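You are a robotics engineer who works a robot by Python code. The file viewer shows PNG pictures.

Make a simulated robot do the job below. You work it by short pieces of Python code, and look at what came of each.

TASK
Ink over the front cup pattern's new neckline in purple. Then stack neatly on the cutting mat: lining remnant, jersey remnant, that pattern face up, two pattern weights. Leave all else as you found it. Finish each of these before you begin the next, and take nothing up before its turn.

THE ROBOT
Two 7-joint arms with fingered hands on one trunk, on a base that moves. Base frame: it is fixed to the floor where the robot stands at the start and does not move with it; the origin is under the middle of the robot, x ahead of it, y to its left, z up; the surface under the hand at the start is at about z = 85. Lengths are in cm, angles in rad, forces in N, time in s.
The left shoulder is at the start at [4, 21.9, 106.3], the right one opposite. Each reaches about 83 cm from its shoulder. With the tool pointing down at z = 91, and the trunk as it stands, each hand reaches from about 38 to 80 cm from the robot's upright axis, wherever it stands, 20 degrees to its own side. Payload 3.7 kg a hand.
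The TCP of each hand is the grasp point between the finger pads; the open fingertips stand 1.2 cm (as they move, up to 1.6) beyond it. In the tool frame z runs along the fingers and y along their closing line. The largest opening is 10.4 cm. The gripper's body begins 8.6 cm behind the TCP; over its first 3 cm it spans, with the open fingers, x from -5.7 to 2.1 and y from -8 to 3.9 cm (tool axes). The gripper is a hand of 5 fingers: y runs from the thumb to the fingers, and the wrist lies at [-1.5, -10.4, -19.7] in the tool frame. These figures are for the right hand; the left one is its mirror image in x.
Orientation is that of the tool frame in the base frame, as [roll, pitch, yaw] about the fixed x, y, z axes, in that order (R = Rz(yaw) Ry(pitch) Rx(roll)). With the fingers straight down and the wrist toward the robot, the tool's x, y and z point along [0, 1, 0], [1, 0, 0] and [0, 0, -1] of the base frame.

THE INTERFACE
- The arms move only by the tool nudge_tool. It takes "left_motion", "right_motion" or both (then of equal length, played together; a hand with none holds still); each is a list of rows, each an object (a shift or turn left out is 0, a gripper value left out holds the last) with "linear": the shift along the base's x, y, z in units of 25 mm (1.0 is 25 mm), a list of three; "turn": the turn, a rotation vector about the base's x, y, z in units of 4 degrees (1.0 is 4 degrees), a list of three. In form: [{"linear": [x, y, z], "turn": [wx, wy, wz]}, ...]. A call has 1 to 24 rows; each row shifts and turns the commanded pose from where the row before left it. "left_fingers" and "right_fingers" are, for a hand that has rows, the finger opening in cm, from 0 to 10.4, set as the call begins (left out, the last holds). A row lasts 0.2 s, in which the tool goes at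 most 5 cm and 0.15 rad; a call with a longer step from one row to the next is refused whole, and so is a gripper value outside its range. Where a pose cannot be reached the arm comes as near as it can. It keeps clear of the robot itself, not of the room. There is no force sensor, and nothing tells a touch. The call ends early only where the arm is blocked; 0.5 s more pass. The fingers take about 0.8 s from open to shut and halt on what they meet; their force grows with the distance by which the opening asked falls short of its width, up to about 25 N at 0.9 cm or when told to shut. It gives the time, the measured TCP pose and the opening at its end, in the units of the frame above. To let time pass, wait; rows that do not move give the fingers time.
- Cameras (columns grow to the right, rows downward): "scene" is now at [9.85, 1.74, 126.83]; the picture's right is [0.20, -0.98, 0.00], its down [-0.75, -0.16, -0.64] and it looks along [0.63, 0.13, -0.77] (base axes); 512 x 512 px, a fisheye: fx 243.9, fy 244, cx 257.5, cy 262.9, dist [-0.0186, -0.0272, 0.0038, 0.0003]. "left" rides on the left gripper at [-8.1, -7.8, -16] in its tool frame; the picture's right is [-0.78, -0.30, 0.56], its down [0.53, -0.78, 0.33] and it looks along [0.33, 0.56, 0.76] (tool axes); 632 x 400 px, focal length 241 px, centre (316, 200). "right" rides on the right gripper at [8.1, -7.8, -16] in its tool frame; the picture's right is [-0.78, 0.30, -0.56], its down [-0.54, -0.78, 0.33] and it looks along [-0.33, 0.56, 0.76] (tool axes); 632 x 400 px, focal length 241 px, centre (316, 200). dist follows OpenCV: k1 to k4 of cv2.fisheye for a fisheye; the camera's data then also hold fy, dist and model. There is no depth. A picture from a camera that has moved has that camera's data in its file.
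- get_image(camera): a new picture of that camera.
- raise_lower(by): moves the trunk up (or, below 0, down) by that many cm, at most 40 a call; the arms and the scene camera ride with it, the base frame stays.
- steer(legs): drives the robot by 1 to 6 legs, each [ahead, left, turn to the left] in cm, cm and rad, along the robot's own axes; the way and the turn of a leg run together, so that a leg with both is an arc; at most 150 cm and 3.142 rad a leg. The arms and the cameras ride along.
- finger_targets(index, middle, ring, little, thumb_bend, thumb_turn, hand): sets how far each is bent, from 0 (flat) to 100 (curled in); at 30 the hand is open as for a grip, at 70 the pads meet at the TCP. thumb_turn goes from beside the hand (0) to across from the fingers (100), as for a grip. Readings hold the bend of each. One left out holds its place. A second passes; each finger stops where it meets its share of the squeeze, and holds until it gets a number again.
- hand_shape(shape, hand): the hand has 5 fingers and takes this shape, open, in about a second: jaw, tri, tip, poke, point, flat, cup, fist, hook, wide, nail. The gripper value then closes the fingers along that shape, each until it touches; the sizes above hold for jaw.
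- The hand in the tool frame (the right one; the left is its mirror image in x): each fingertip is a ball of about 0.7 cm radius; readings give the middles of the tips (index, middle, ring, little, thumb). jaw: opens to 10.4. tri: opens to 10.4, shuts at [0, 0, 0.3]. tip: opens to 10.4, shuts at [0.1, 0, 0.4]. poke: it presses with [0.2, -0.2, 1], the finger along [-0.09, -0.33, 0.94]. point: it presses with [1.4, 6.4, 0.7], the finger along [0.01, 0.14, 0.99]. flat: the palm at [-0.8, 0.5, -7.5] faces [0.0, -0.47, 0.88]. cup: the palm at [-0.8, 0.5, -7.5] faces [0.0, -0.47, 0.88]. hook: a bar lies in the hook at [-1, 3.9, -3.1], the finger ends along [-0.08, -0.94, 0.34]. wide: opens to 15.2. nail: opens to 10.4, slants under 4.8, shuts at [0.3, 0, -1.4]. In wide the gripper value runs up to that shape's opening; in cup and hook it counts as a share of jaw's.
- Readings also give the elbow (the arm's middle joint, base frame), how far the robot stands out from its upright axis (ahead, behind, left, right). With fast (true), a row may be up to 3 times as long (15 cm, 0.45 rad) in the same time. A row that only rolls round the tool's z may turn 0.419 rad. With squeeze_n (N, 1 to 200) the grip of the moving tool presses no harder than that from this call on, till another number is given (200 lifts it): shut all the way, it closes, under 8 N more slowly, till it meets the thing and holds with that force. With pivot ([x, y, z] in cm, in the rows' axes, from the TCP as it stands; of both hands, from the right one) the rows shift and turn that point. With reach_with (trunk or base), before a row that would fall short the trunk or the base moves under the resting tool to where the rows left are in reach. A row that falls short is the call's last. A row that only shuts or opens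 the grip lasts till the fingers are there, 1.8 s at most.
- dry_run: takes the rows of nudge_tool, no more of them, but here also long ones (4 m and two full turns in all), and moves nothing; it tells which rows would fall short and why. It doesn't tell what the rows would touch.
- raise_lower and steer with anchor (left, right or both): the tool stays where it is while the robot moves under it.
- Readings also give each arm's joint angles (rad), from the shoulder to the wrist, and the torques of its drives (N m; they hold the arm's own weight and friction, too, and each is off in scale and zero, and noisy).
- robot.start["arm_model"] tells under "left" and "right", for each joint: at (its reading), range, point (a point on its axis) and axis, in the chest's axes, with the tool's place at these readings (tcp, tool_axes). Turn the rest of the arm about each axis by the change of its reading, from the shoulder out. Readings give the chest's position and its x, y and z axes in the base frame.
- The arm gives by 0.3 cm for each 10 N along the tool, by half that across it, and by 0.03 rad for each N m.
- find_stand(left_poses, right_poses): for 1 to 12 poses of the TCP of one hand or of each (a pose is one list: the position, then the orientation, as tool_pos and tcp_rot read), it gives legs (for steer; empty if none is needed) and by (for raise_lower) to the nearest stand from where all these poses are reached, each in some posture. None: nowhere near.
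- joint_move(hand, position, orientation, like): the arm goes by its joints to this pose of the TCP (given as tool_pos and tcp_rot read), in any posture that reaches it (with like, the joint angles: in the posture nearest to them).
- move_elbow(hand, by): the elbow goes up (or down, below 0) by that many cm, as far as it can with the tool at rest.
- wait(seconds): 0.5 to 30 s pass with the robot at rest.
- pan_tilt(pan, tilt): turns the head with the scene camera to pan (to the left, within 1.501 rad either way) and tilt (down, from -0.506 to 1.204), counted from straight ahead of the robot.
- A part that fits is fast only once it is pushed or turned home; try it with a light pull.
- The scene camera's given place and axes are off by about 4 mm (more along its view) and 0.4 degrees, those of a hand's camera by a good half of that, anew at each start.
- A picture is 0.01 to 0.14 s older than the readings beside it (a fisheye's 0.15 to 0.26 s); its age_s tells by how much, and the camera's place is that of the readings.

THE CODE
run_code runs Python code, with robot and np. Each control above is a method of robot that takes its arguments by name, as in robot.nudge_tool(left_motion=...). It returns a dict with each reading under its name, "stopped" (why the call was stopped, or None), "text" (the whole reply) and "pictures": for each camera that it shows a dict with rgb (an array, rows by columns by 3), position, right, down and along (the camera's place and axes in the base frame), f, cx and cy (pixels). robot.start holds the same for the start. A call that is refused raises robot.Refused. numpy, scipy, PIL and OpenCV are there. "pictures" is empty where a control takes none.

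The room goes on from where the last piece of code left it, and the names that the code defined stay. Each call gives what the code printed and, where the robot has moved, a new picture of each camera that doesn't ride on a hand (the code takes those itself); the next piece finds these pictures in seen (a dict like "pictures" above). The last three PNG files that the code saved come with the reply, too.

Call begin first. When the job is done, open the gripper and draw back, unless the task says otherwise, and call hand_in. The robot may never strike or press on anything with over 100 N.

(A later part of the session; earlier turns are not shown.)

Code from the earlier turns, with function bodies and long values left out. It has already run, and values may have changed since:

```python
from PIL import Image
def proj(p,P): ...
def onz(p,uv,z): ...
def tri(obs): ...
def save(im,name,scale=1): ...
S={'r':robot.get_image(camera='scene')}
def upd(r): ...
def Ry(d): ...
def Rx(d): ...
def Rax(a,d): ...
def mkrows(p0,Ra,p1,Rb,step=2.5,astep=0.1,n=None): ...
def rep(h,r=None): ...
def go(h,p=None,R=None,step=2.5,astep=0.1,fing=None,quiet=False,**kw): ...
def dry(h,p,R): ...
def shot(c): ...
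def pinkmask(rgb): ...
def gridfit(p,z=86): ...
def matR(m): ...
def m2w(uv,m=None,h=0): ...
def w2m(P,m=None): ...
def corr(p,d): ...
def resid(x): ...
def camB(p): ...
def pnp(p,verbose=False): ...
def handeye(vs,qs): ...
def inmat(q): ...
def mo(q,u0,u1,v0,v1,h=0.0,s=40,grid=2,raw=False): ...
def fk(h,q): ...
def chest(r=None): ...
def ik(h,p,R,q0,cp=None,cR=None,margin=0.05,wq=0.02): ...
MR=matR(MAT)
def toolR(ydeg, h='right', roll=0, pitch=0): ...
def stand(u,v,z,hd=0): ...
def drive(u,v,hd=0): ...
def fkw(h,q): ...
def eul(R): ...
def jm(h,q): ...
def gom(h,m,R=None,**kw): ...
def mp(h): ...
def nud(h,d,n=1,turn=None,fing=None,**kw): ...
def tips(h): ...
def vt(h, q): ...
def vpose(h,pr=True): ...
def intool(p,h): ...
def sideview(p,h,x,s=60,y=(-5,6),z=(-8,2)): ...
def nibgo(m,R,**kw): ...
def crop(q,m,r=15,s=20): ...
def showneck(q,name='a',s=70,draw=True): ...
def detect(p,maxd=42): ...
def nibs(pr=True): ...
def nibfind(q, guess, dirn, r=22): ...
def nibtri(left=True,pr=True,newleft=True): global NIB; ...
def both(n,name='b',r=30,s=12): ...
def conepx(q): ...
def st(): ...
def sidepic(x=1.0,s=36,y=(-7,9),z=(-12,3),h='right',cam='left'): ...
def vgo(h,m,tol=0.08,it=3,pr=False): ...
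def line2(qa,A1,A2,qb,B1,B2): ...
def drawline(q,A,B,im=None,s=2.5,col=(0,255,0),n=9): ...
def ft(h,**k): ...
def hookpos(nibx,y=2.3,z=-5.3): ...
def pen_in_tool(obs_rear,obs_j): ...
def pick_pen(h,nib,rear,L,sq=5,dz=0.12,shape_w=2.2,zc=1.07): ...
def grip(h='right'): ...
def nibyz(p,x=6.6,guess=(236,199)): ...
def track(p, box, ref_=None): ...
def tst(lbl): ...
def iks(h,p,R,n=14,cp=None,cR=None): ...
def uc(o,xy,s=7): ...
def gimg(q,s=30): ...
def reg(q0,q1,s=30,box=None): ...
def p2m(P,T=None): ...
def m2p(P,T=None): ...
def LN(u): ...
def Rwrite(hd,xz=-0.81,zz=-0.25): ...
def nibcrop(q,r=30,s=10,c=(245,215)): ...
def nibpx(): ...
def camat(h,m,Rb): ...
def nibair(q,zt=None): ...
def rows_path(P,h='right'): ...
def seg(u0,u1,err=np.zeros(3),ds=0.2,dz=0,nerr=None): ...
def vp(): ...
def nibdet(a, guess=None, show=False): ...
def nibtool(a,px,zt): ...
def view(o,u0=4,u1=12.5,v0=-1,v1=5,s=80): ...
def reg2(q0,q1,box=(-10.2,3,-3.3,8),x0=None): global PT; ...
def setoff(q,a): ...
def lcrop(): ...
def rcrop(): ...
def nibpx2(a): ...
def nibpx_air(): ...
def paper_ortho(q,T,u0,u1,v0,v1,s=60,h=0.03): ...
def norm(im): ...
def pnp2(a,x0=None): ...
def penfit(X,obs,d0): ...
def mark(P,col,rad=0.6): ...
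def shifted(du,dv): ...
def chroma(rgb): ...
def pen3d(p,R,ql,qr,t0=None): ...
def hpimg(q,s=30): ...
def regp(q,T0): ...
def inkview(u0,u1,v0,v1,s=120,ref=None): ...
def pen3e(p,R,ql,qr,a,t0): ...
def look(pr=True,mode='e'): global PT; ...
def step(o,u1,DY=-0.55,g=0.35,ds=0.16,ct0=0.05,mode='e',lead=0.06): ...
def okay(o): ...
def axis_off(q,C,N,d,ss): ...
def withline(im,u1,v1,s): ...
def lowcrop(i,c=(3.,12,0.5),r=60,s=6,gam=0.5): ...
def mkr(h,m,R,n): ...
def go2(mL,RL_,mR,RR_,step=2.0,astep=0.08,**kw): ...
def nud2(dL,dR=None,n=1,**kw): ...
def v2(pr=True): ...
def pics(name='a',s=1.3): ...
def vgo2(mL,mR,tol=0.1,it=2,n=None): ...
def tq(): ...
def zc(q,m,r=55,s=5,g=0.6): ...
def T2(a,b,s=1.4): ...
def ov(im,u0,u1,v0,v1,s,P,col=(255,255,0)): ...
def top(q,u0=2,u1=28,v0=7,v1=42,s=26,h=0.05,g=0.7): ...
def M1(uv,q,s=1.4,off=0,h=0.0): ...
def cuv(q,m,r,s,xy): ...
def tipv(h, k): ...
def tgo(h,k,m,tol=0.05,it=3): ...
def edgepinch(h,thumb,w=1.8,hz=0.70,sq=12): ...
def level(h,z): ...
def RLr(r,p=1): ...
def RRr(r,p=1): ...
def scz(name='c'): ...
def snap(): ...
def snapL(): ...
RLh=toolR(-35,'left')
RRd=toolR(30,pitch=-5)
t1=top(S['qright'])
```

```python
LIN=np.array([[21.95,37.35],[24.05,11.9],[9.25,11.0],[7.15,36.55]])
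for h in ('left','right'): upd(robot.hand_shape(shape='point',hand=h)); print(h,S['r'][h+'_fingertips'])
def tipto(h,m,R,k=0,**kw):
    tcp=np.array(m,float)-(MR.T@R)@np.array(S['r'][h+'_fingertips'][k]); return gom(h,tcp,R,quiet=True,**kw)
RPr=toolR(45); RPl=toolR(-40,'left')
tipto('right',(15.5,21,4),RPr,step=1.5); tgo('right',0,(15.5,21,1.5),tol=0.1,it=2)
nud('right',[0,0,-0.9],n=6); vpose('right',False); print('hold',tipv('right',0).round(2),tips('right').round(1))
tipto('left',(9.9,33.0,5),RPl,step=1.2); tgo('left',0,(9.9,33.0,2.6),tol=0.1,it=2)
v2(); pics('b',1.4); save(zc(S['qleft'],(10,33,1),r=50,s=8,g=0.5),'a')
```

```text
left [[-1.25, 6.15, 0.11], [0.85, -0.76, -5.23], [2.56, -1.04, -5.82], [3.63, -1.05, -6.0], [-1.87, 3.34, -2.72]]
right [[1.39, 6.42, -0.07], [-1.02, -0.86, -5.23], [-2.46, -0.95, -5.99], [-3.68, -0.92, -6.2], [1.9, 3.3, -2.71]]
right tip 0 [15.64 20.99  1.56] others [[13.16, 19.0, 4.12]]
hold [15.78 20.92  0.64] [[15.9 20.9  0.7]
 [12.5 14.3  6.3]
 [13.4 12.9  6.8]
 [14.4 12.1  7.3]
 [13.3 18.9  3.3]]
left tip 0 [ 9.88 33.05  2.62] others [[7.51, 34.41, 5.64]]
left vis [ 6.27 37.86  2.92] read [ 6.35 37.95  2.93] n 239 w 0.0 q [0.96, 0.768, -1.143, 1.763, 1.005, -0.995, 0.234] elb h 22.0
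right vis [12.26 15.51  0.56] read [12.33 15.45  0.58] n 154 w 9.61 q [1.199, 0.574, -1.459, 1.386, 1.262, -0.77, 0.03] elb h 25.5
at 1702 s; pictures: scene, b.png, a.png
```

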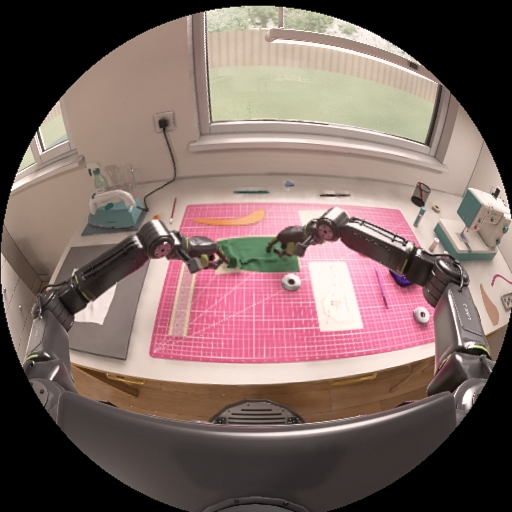

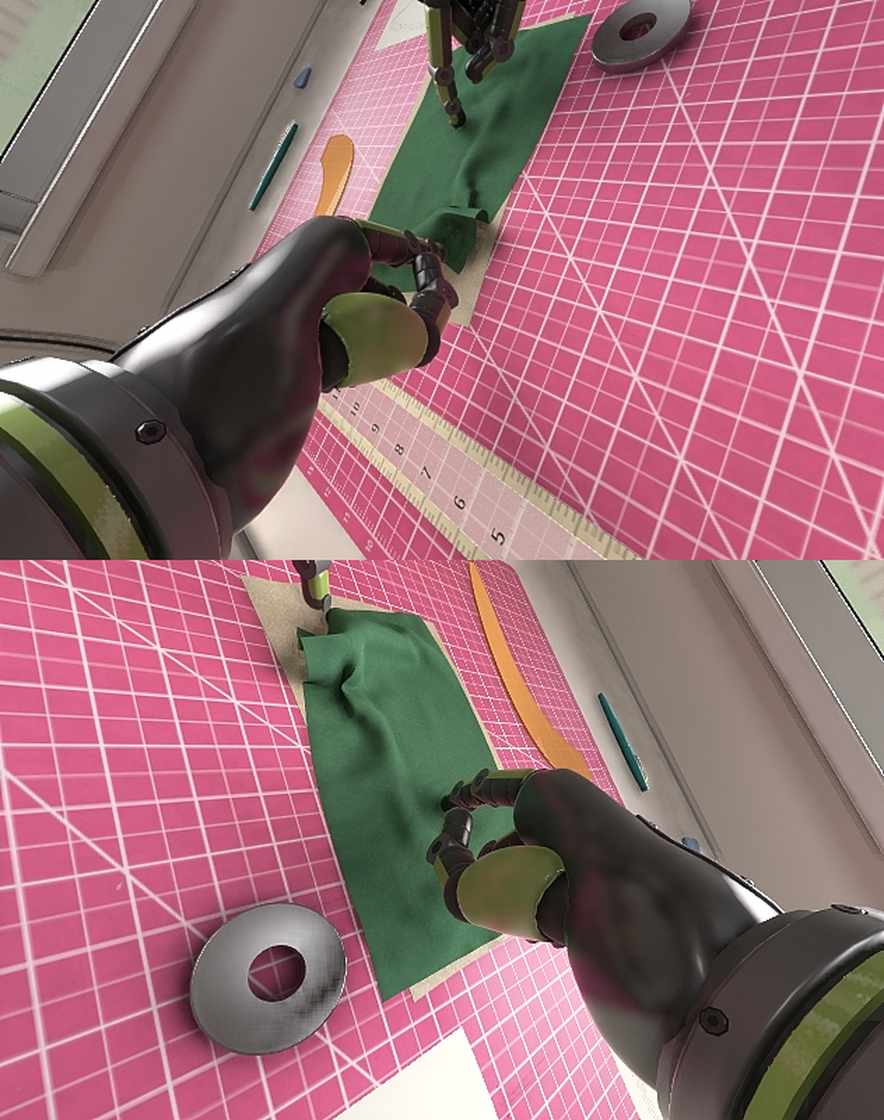

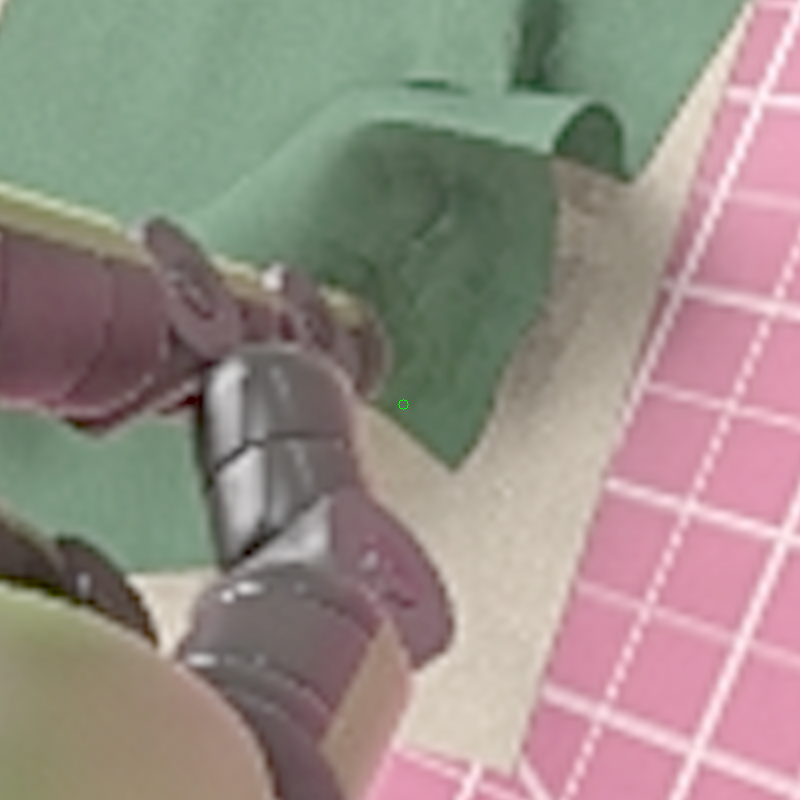

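```python
tgo('left',0,(9.85,32.8,0.80),tol=0.06,it=2)
i1=zc(S['qleft'],(10,33,1),r=60,s=6,g=0.5)
nud('left',[-1.1,1.5,0],n=9); v2(); print(tipv('left',0))
save(np.hstack([i1,zc(S['qleft'],(10,33,1),r=60,s=6,g=0.5)]),'a'); save(np.vstack([top(S['qleft']),top(S['qright'])]),'b')
```

```text
left tip 0 [ 9.87 32.7   0.92] others [[7.49, 34.07, 3.94]]
left vis [ 5.22 39.05  1.13] read [ 5.24 39.15  1.21] n 223 w 0.0 q [0.929, 0.813, -1.169, 1.784, 0.993, -0.939, 0.234] elb h 21.9
right vis [12.27 15.5   0.55] read [12.34 15.45  0.58] n 131 w 9.62 q [1.199, 0.574, -1.459, 1.386, 1.262, -0.771, 0.03] elb h 25.5
[ 8.82675474 34.23546338  0.83215239]
at 1706 s; pictures: scene, a.png, b.png
```

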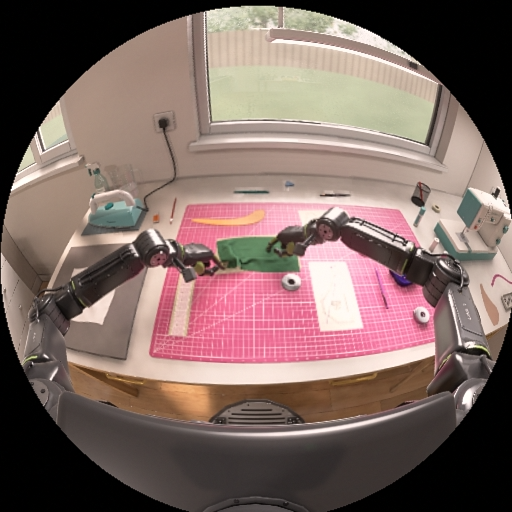

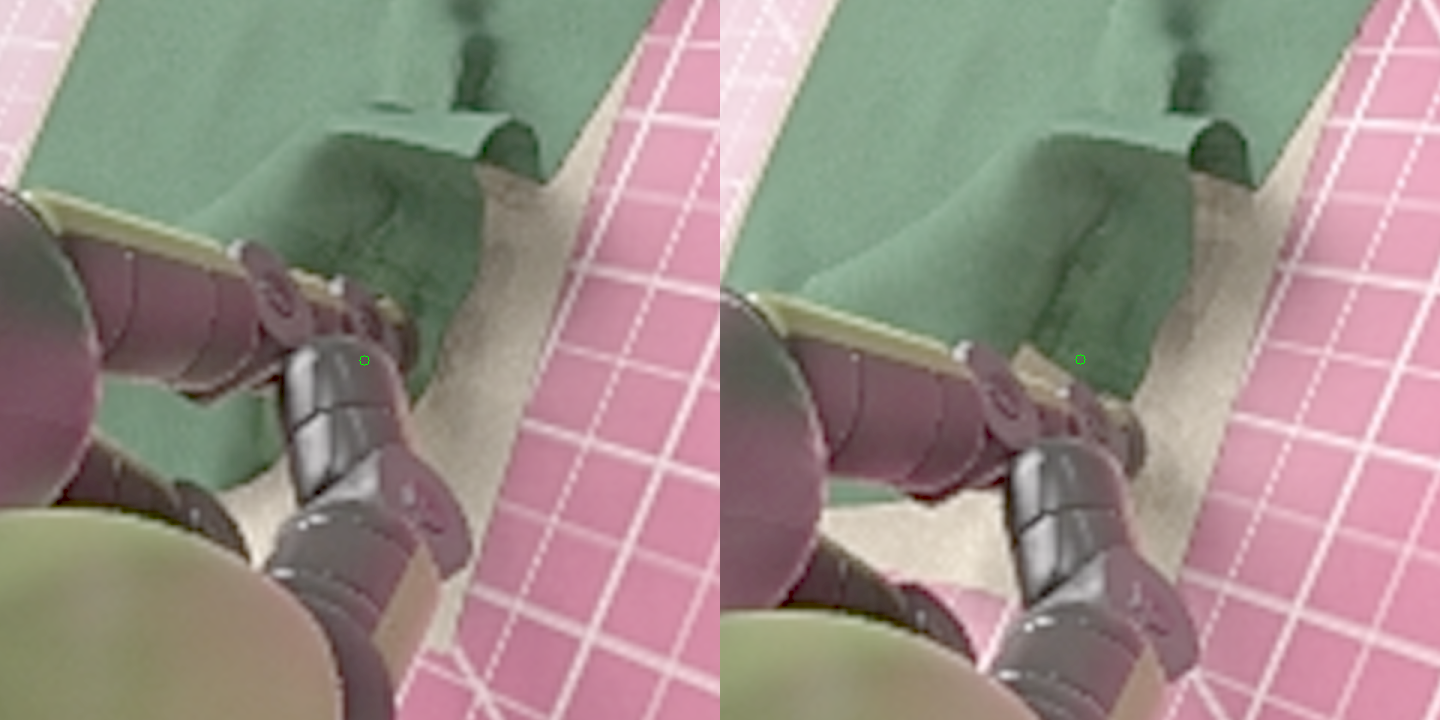

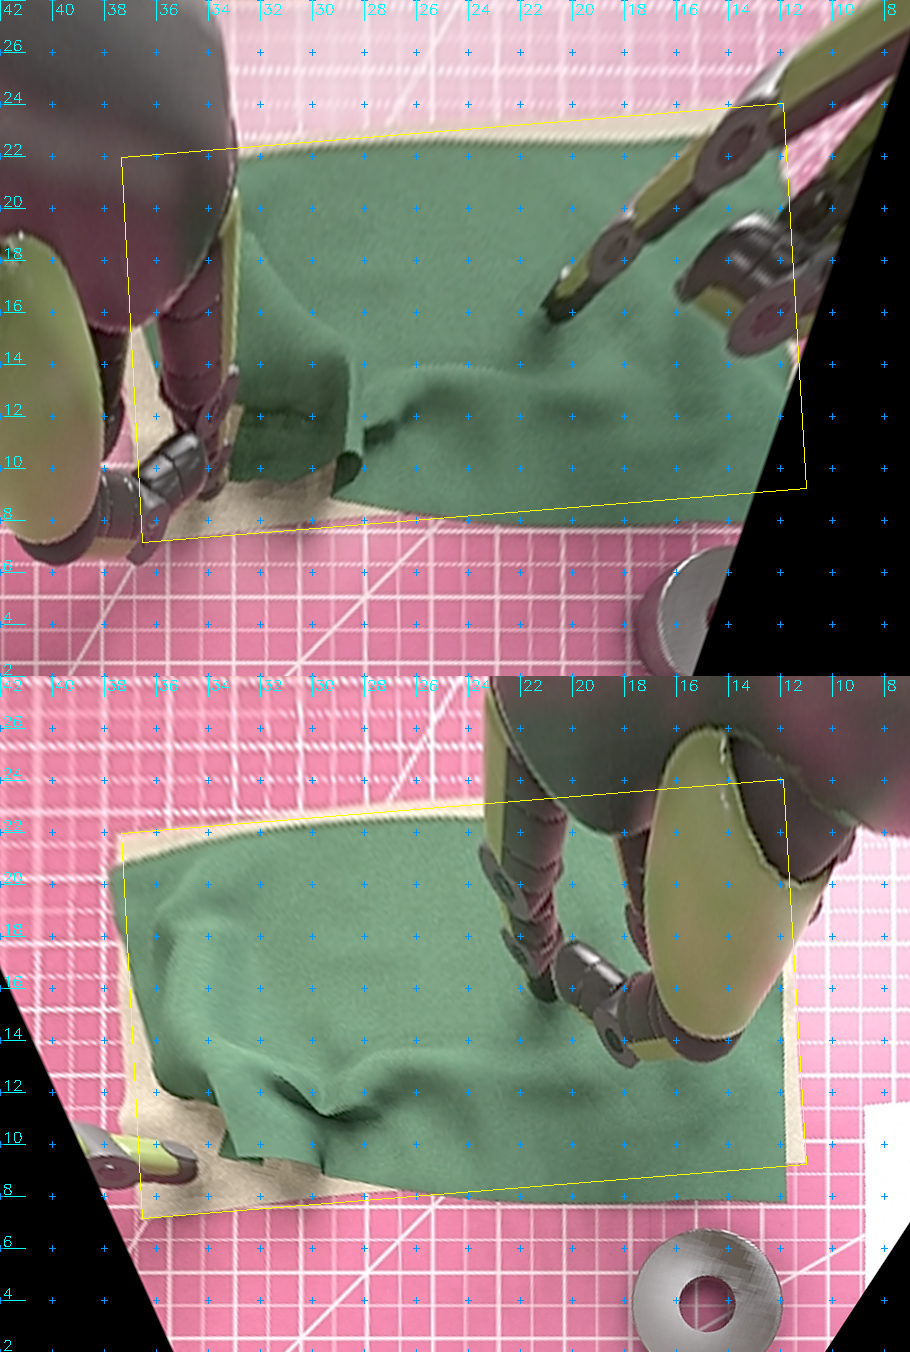

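```python
print(tipv('left',0),tipv('right',0))
```

```text
[ 8.82675474 34.23546338  0.83215239] [15.62836937 20.90606916  0.6288965 ]
at 1706 s; pictures: none, as the robot has not moved
```

```python
vpose('left',False); vpose('right',False); pics('a',1.4)
print(tipv('left',0),tipv('right',0))
```

```text
[ 8.82674625 34.23542155  0.83218639] [15.62847074 20.9070913   0.63081885]
at 1706 s; pictures: a.png
```

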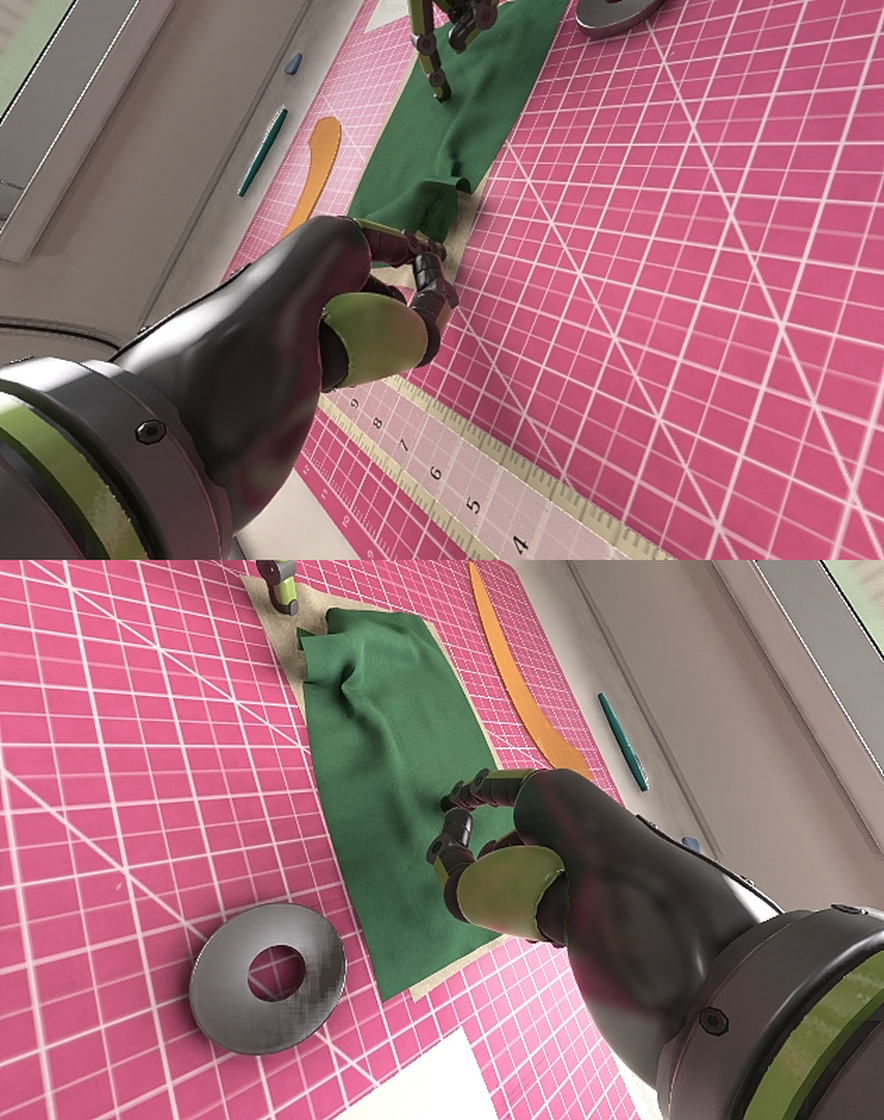

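```python
nud('left',[0,0,3.0],n=4)
vpose('left',False); vpose('right',False); 
a=Image.fromarray(S['qleft']['rgb']).crop((220,60,400,240)).resize((720,720),Image.LANCZOS)
b=Image.fromarray(S['qright']['rgb']).crop((160,0,340,180)).resize((720,720),Image.LANCZOS)
im=np.hstack([np.array(a),np.array(b)]); im=(255*(im/255.)**0.7).astype(np.uint8); save(im,'a',1)
print(tipv('left',0),tipv('right',0))
```

```text
[ 8.73585692 34.31226182  3.87957581] [15.69669951 20.87201073  0.57968871]
at 1707 s; pictures: scene, a.png
```

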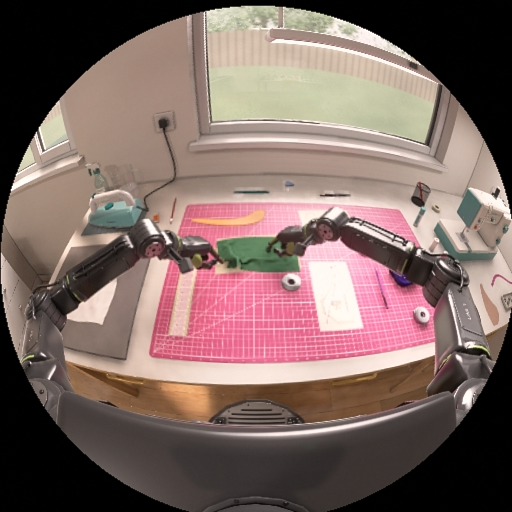

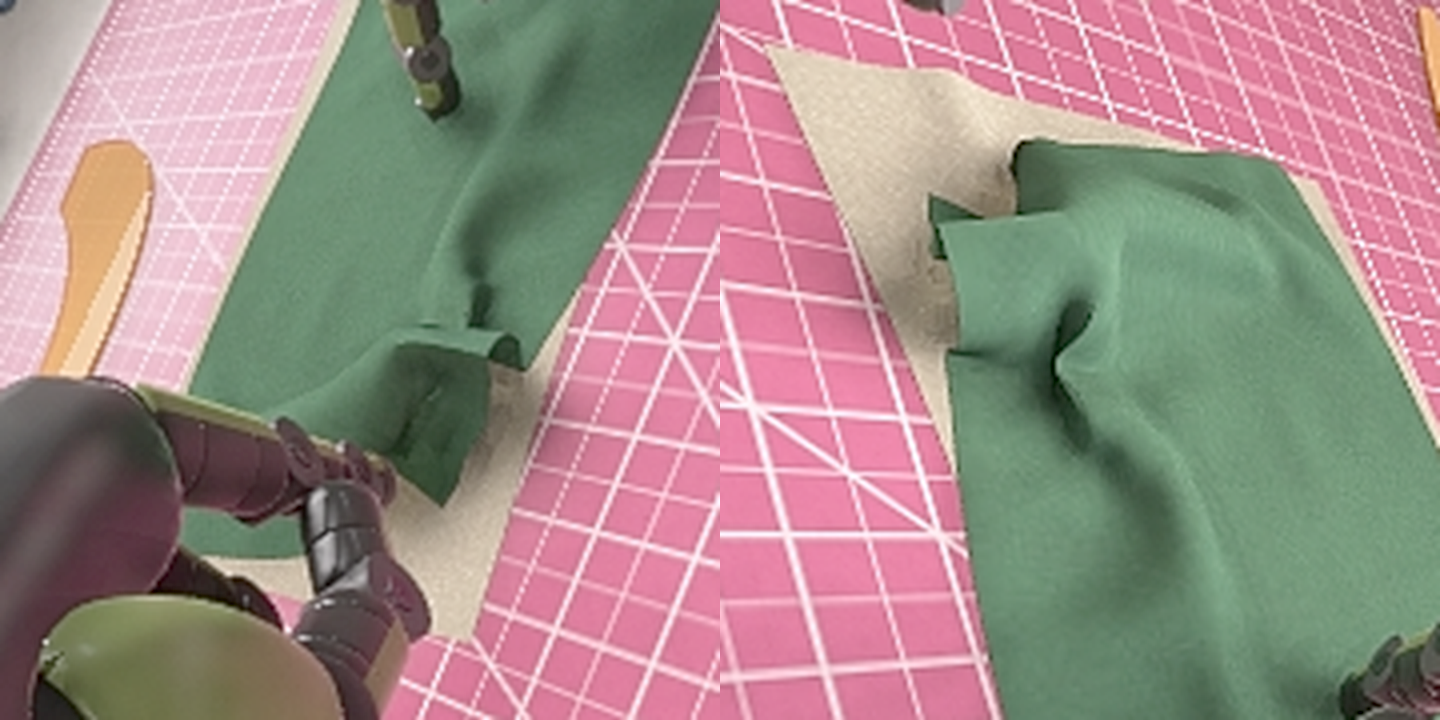

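```python
def TT(a,b,oa=(220,60),ob=(160,0),s=4,W=720):
    a=np.array(oa)+(np.array(a,float)+0.5)/s-0.5; b=np.array(ob)+(np.array(b,float)-[W,0]+0.5)/s-0.5
    X,e=tri([(inmat(S['qleft']),a),(inmat(S['qright']),b)]); print(np.round(X,2),e); return X
TT((445,506),(931,195)); TT((505,333),(943,222)); TT((526,369),(948,353)); TT((472,639),(768,45)); TT((478,430),(935,257))
for p in [(410,450),(430,390),(400,470)]:
    a=np.array((220,60))+(np.array(p,float)+0.5)/4-0.5; print(onz(inmat(S['qleft']),a,0.2).round(2))
```

```text
[ 9.49 33.43  0.16] [array([-0.5, -0.1]), array([-0.6,  0.3])]
[ 7.92 29.63  2.95] [array([-2.1, -0.5]), array([-2.7,  1.2])]
[ 8.72 29.31  0.29] [array([-0.4, -0.1]), array([-0.5,  0.2])]
[ 7.11 36.47  0.1 ] [array([-0.6, -0.1]), array([-0.7,  0.3])]
[ 8.99 31.35  0.66] [array([0.4, 0.1]), array([ 0.5, -0.2])]
[11.32 32.16  0.2 ]
[11.54 30.32  0.2 ]
[11.36 32.79  0.2 ]
at 1707 s; pictures: none, as the robot has not moved
```

```python
tgo('left',0,[10.1,32.7,1.8])
tgo('left',0,[10.1,32.65,1.0],it=2)
nud('left',[0,0,-0.3],n=3); vpose('left',False); print(tipv('left',0), S['r']['left_fingertips'][0])
def view2(name='a',oa=(220,60),ob=(160,0)):
    vpose('left',False); vpose('right',False)
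    a=Image.fromarray(S['qleft']['rgb']).crop((oa[0],oa[1],oa[0]+180,oa[1]+180)).resize((720,720),Image.LANCZOS)
    b=Image.fromarray(S['qright']['rgb']).crop((ob[0],ob[1],ob[0]+180,ob[1]+180)).resize((720,720),Image.LANCZOS)
    im=np.hstack([np.array(a),np.array(b)]); im=(255*(im/255.)**0.7).astype(np.uint8); save(im,name,1)
    print(tipv('left',0).round(2),tipv('right',0).round(2))
view2('a')
nud('left',[-0.7,1.0,0],n=4); view2('b')
```

```text
left tip 0 [10.11 32.63  1.86] others [[7.74, 34.0, 4.89]]
left tip 0 [10.12 32.61  0.99] others [[7.74, 33.98, 4.02]]
[10.0941532  32.80025055  0.71279988] [-1.35, 5.86, 0.29]
[10.09 32.8   0.71] [15.77 20.92  0.65]
[ 9.39 33.81  0.68] [15.77 20.93  0.66]
at 1713 s; pictures: scene, a.png, b.png
```

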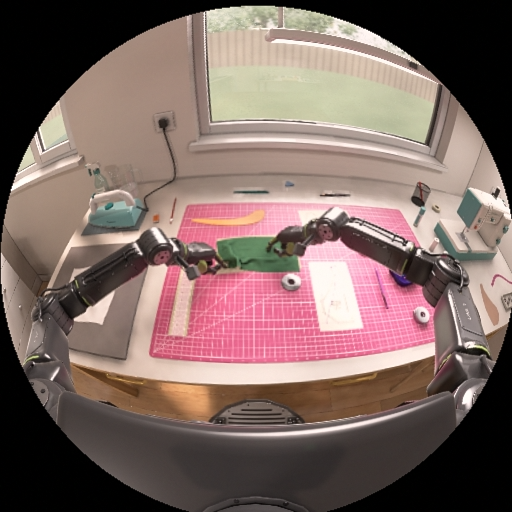

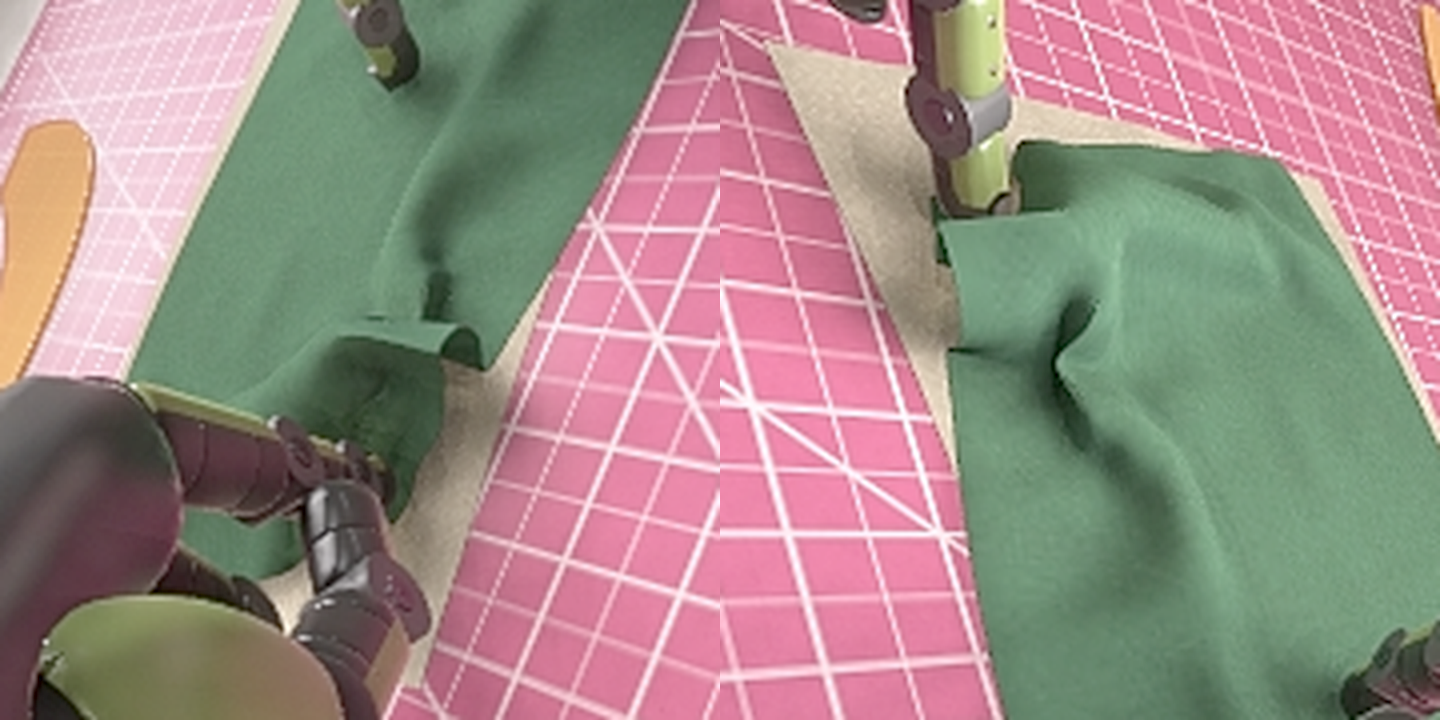

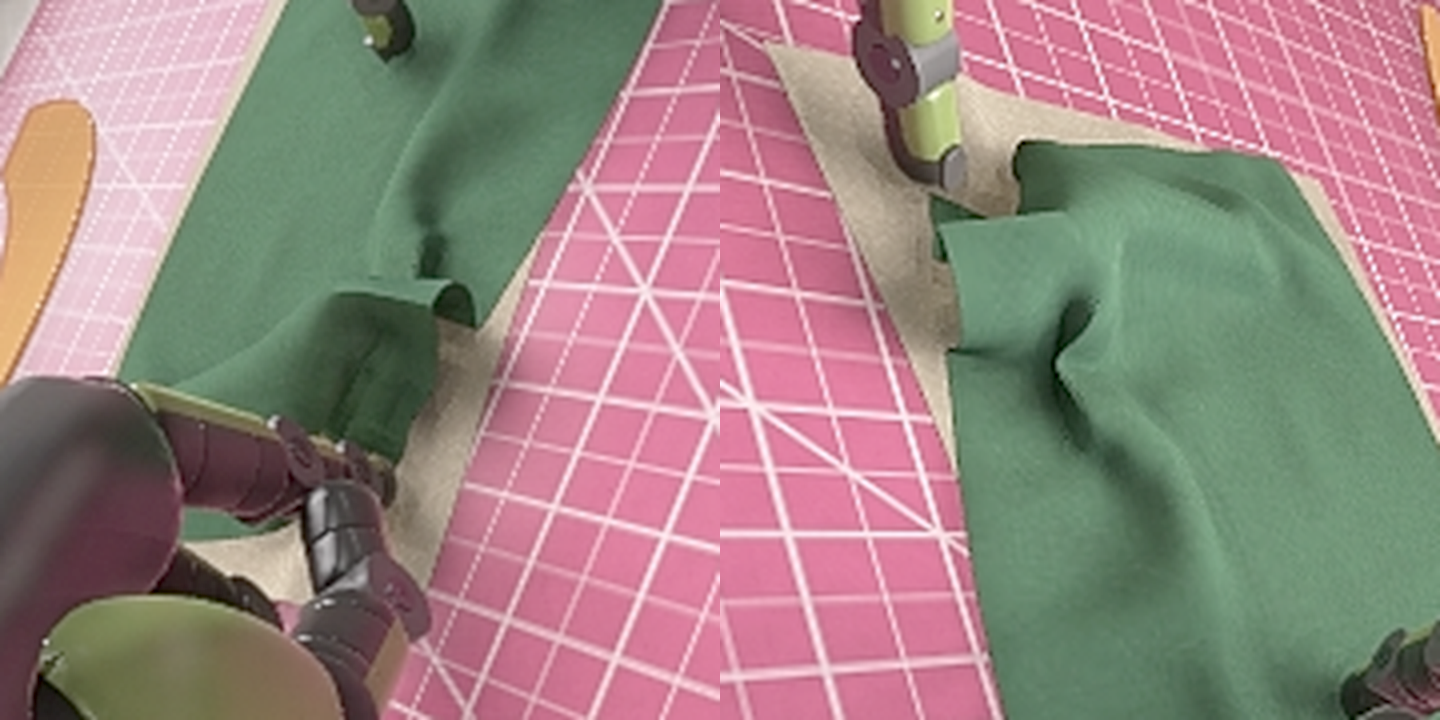

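```python
q=S['qright']; c=inmat(q)
t=tipv('left',0)
im=np.array(Image.fromarray(q['rgb']).crop((180,10,250,80)).resize((840,840),Image.LANCZOS)); im=(255*(im/255.)**0.7).astype(np.uint8).copy()
import cv2
def P(X): 
    p=np.array(proj(c,np.array(X))).ravel()[:2]; return tuple(np.round((p-[180,10]+0.5)*12-0.5).astype(int).tolist())
d=np.linalg.norm(t-np.array(c['position']))
cv2.circle(im,P(t),int(241*0.7/np.dot(t-np.array(c['position']),c['along'])*12),(255,0,0),1); cv2.circle(im,P(t),3,(255,0,0),-1); cv2.circle(im,P([t[0],t[1],0]),3,(0,0,255),-1)
save(im,'a',1)
print(c['position'],t, S['r']['left_fingertips'], S['r']['right_fingertips'])
print([ (k,v) for k,v in S['r'].items() if 'torq' in k or 'bend' in k])
```

```text
[ 1.14319465 15.41111761 16.20661285] [ 9.39451426 33.80819985  0.68257145] [[-1.35, 5.86, 0.29], [0.86, -0.65, -5.74], [2.42, -0.95, -6.31], [3.66, -0.95, -6.73], [-1.83, 3.16, -2.73]] [[1.34, 6.3, -0.07], [-0.9, -0.69, -5.7], [-2.48, -1.05, -6.27], [-3.78, -0.9, -6.71], [1.74, 3.09, -2.66]]
[('left_bend', [29.0, 100.0, 100.0, 100.0, 99.0, 87.0]), ('left_joint torques', [10.18, 4.28, 7.1, 3.61, -0.1, 0.93, -0.08]), ('right_bend', [29.0, 100.0, 100.0, 100.0, 99.0, 88.0]), ('right_joint torques', [11.96, 0.24, 5.12, -0.35, -0.11, 0.31, -0.17])]
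at 1713 s; pictures: a.png
```

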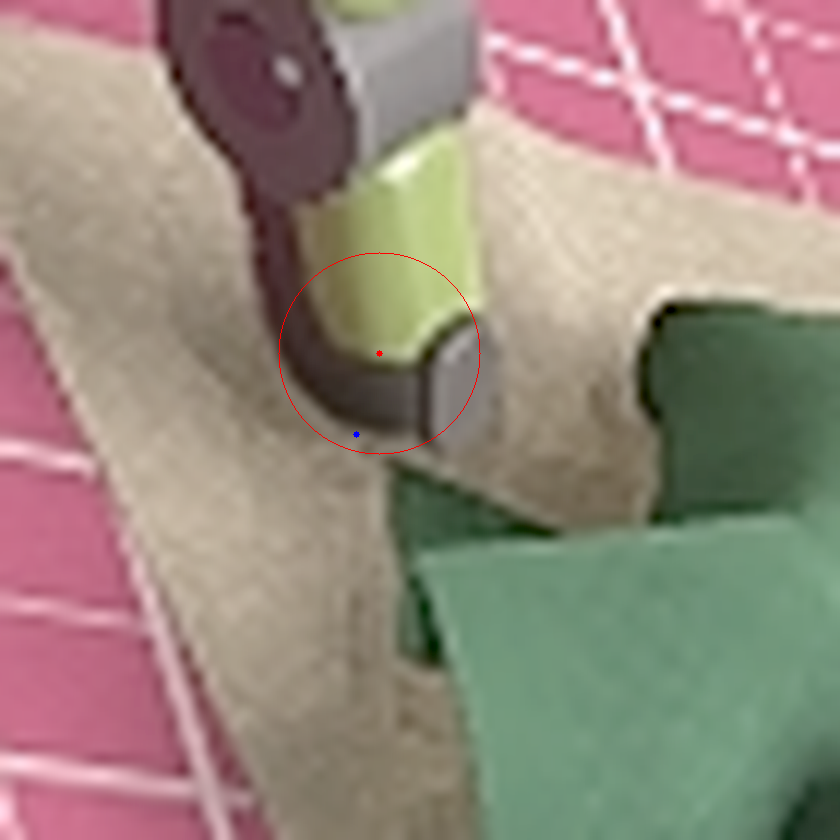

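```python
nud('left',[0,0,3.0],n=4)
RPl2=toolR(-40,'left',0,22)
r=tipto('left',[9.6,33.4,3.8],RPl2); vpose('left',False)
print([tipv('left',k).round(2).tolist() for k in range(5)], S['r']['left_fingertips'][0])
view2('a')
```

```text
[[9.7, 33.25, 3.61], [4.8, 40.3, 6.78], [5.44, 41.81, 7.19], [6.12, 42.85, 7.58], [6.62, 35.23, 5.42]] [-1.35, 5.86, 0.29]
[ 9.7  33.25  3.61] [15.67 21.03  0.65]
at 1716 s; pictures: scene, a.png
```

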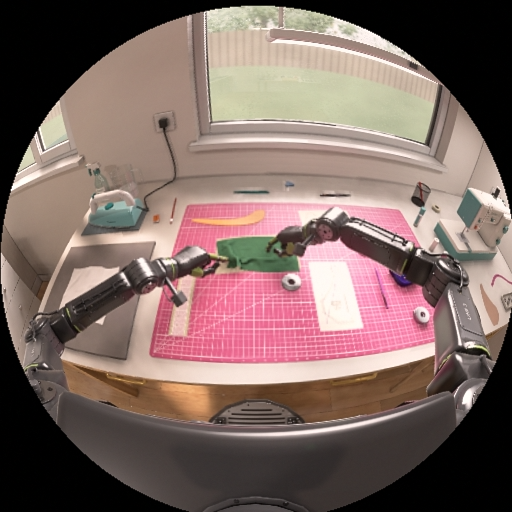

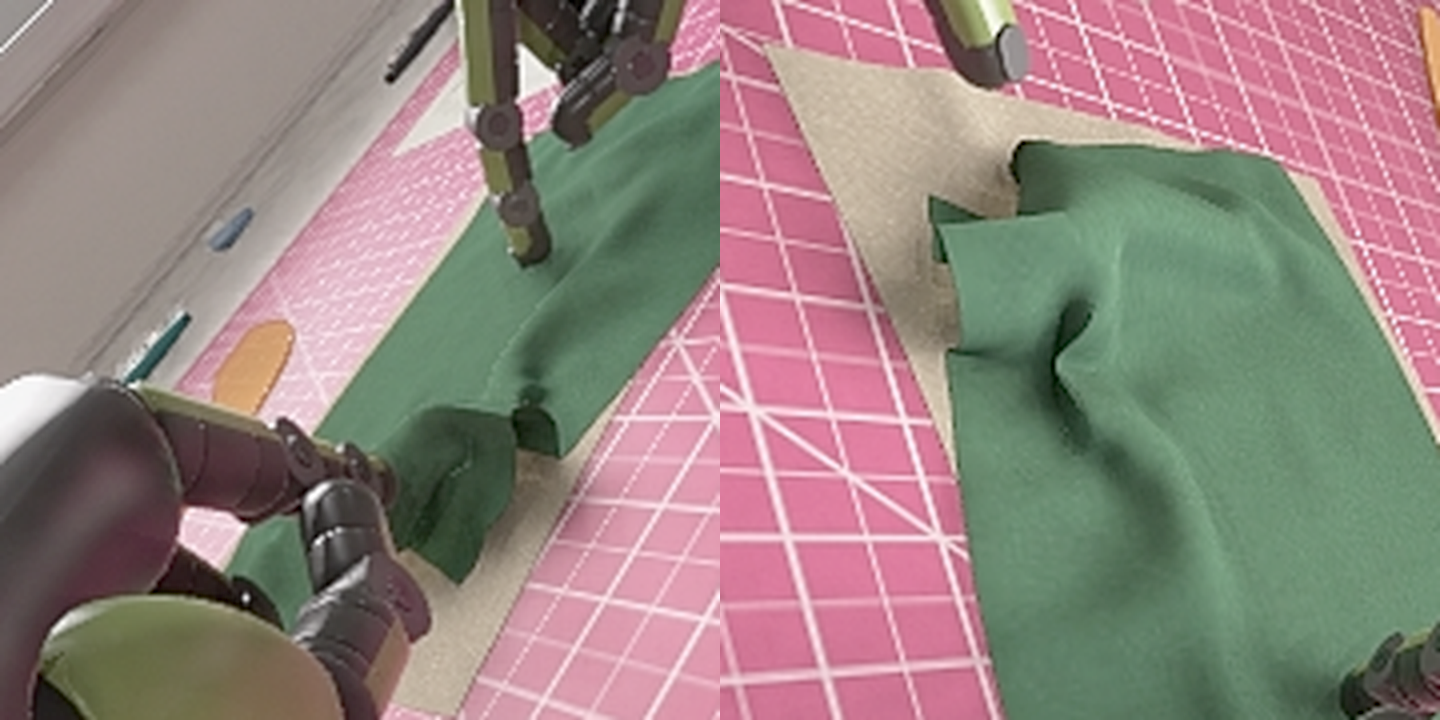

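```python
tgo('left',0,[10.15,32.5,1.8])
tgo('left',0,[10.15,32.5,1.0],it=2)
for i in range(4):
    nud('left',[0,0,-0.15],n=2); vpose('left',False); print(tipv('left',0).round(2), S['r']['left_fingertips'][0], S['r']['left_joint torques'])
    if abs(S['r']['left_fingertips'][0][1]-5.86)>0.06: break
view2('a')
```

```text
left tip 0 [10.11 32.48  1.68] others [[7.02, 34.46, 3.47]]
left tip 0 [10.07 32.52  1.04] others [[6.98, 34.49, 2.82]]
[10.08 32.57  0.88] [-1.35, 5.86, 0.29] [8.92, 5.78, 6.72, 5.05, -0.17, 1.13, 0.0]
[10.06 32.61  0.78] [-1.35, 5.86, 0.29] [8.65, 6.65, 6.31, 4.58, -0.18, 1.22, -0.03]
[10.14 32.59  0.68] [-1.35, 5.86, 0.29] [8.93, 6.82, 6.47, 4.81, -0.14, 1.17, -0.01]
[10.38 32.33  0.91] [-1.35, 6.31, 0.01] [8.93, 5.82, 6.51, 4.51, -0.17, 1.08, -0.01]
[10.38 32.33  0.91] [15.76 20.99  0.66]
at 1723 s; pictures: scene, a.png
```

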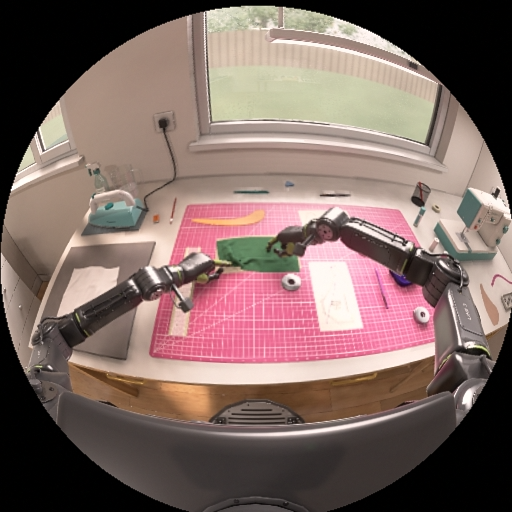

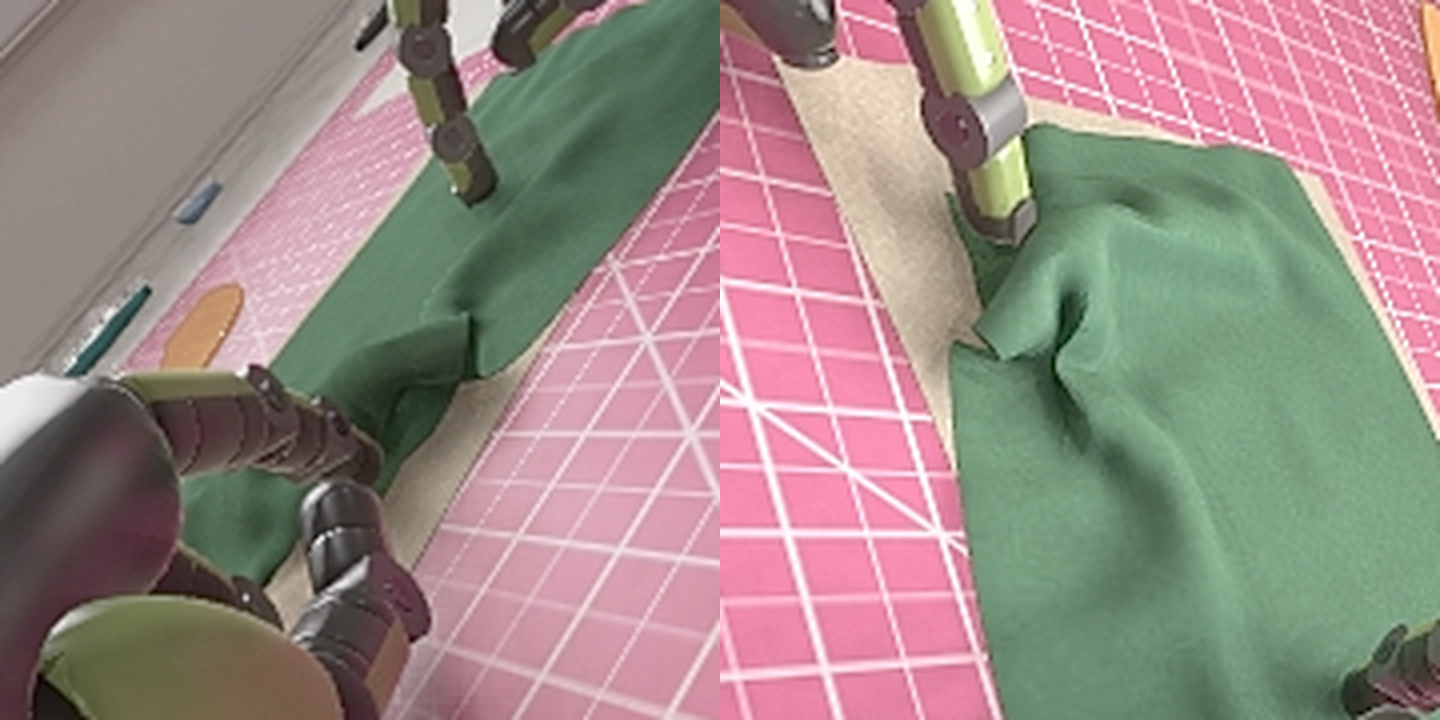

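```python
for i in range(3):
    nud('left',[0,0,-0.12],n=2); vpose('left',False); print(tipv('left',0).round(2), S['r']['left_fingertips'][0], S['r']['left_joint torques'])
    if tipv('left',0)[2]<0.68 or abs(S['r']['left_fingertips'][0][1]-6.31)>0.06: break
view2('a')
nud('left',[-0.8,1.0,0],n=4); view2('b'); print(S['r']['left_fingertips'][0])
```

```text
[10.25 32.47  0.75] [-1.37, 6.13, -0.05] [8.52, 7.11, 6.84, 4.71, -0.24, 1.22, 0.02]
[10.25 32.47  0.75] [15.8  20.93  0.59]
[ 9.39 33.51  0.71] [15.81 20.95  0.56]
[-1.37, 6.13, -0.05]
at 1725 s; pictures: scene, a.png, b.png
```

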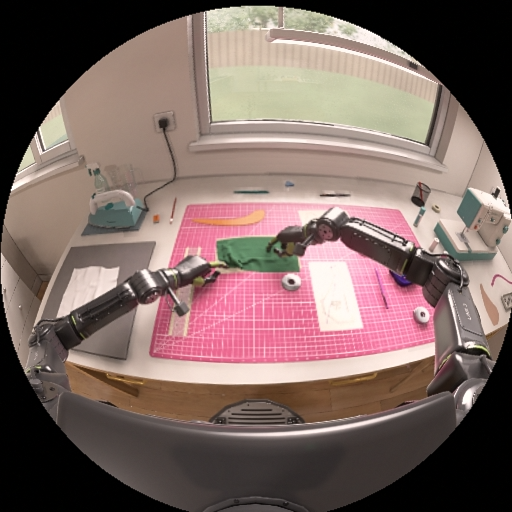

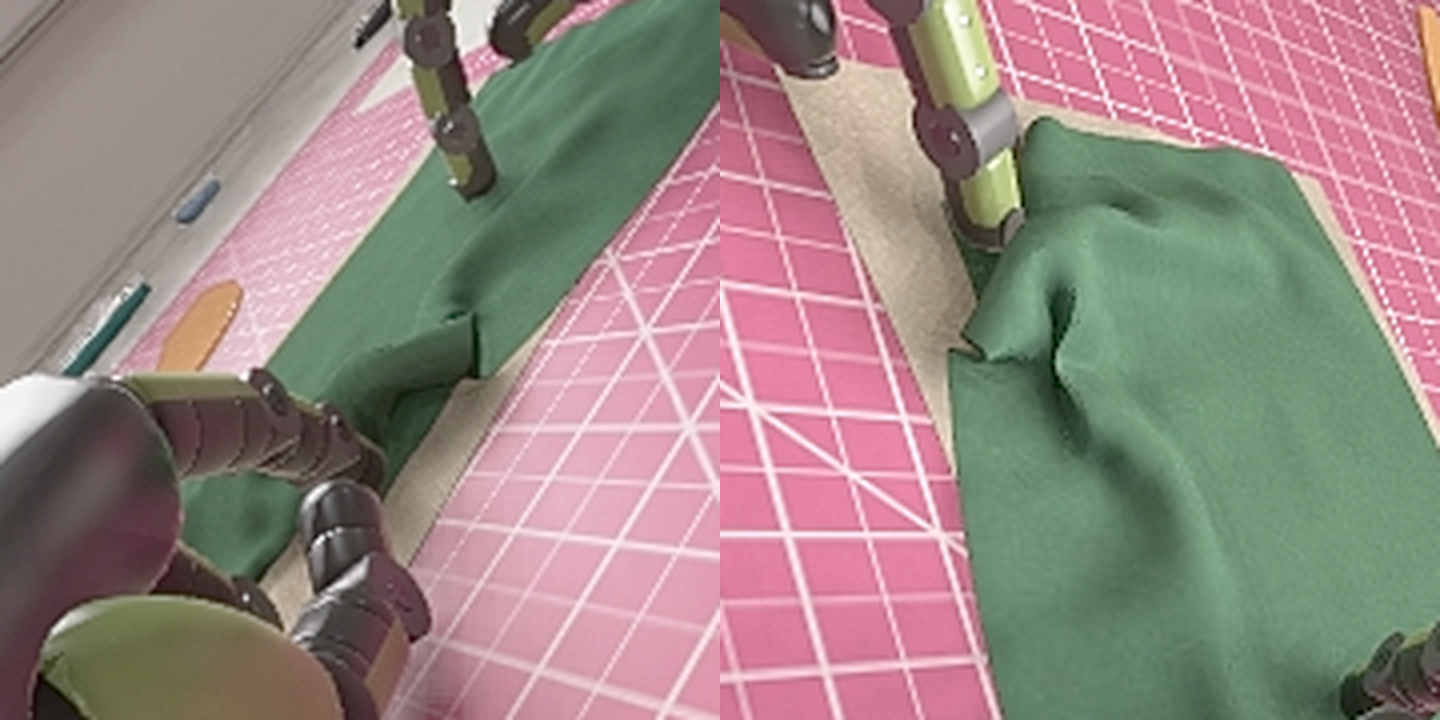

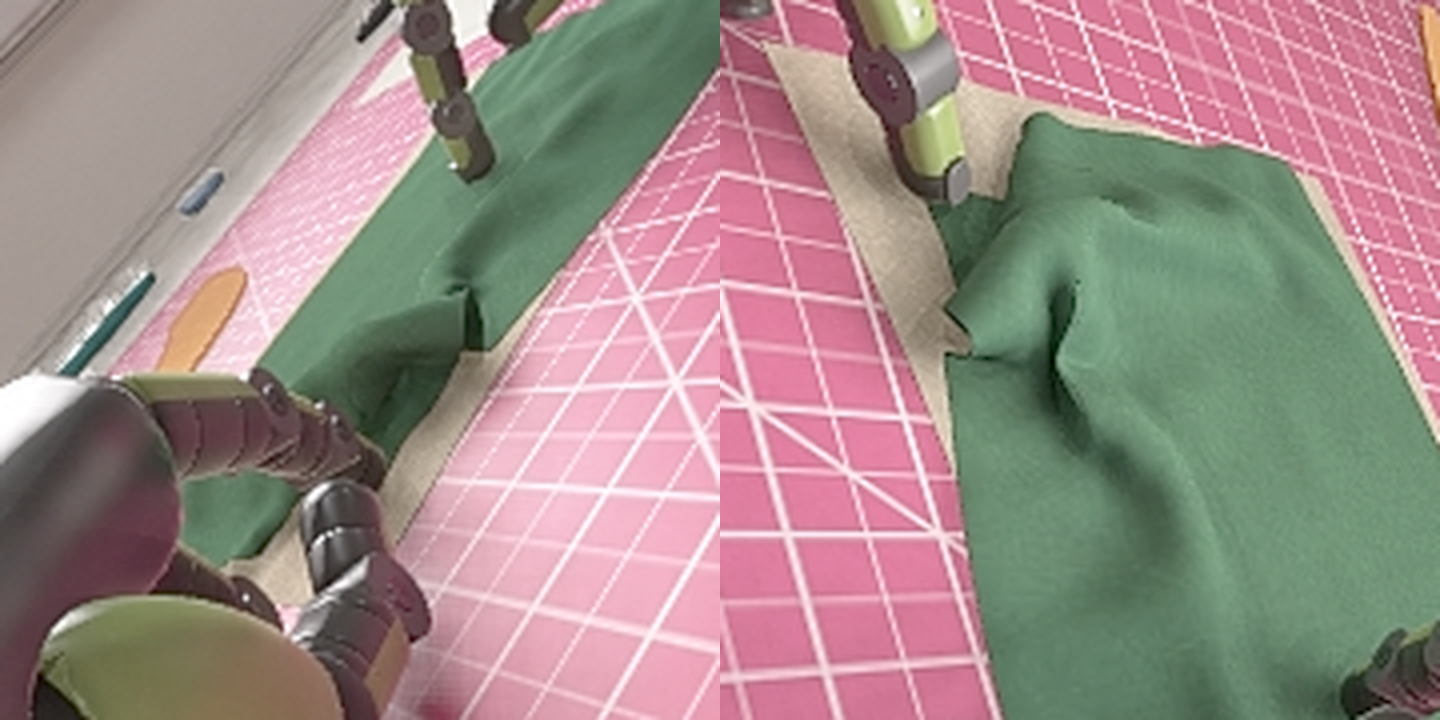

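```python
nud('left',[0,0,1.2],n=3)
view2('a'); 
tgo('left',0,[10.15,32.55,1.8],it=2)
tgo('left',0,[10.15,32.55,0.9],it=2)
for i in range(4):
    nud('left',[0,0,-0.13],n=2); vpose('left',False); print(tipv('left',0).round(2), S['r']['left_fingertips'][0], S['r']['left_joint torques'])
view2('b')
```

```text
[ 9.34 33.52  1.94] [15.81 20.95  0.56]
left tip 0 [10.13 32.55  1.72] others [[6.96, 34.62, 3.09]]
left tip 0 [10.2  32.49  0.98] others [[7.03, 34.56, 2.34]]
[10.12 32.6   0.82] [-1.37, 6.13, -0.05] [9.19, 5.85, 6.74, 4.81, -0.17, 1.14, 0.02]
[10.12 32.52  0.74] [-1.37, 6.13, -0.05] [8.64, 5.89, 6.73, 4.72, -0.28, 1.19, 0.02]
[10.11 32.52  0.67] [-1.37, 6.13, -0.05] [8.5, 5.76, 6.65, 5.01, -0.28, 0.98, 0.01]
[10.43 32.32  0.63] [-1.37, 6.43, 0.06] [8.86, 6.77, 5.78, 4.29, -0.11, 1.02, -0.03]
[10.43 32.32  0.63] [15.69 20.97  0.69]
at 1732 s; pictures: scene, a.png, b.png
```

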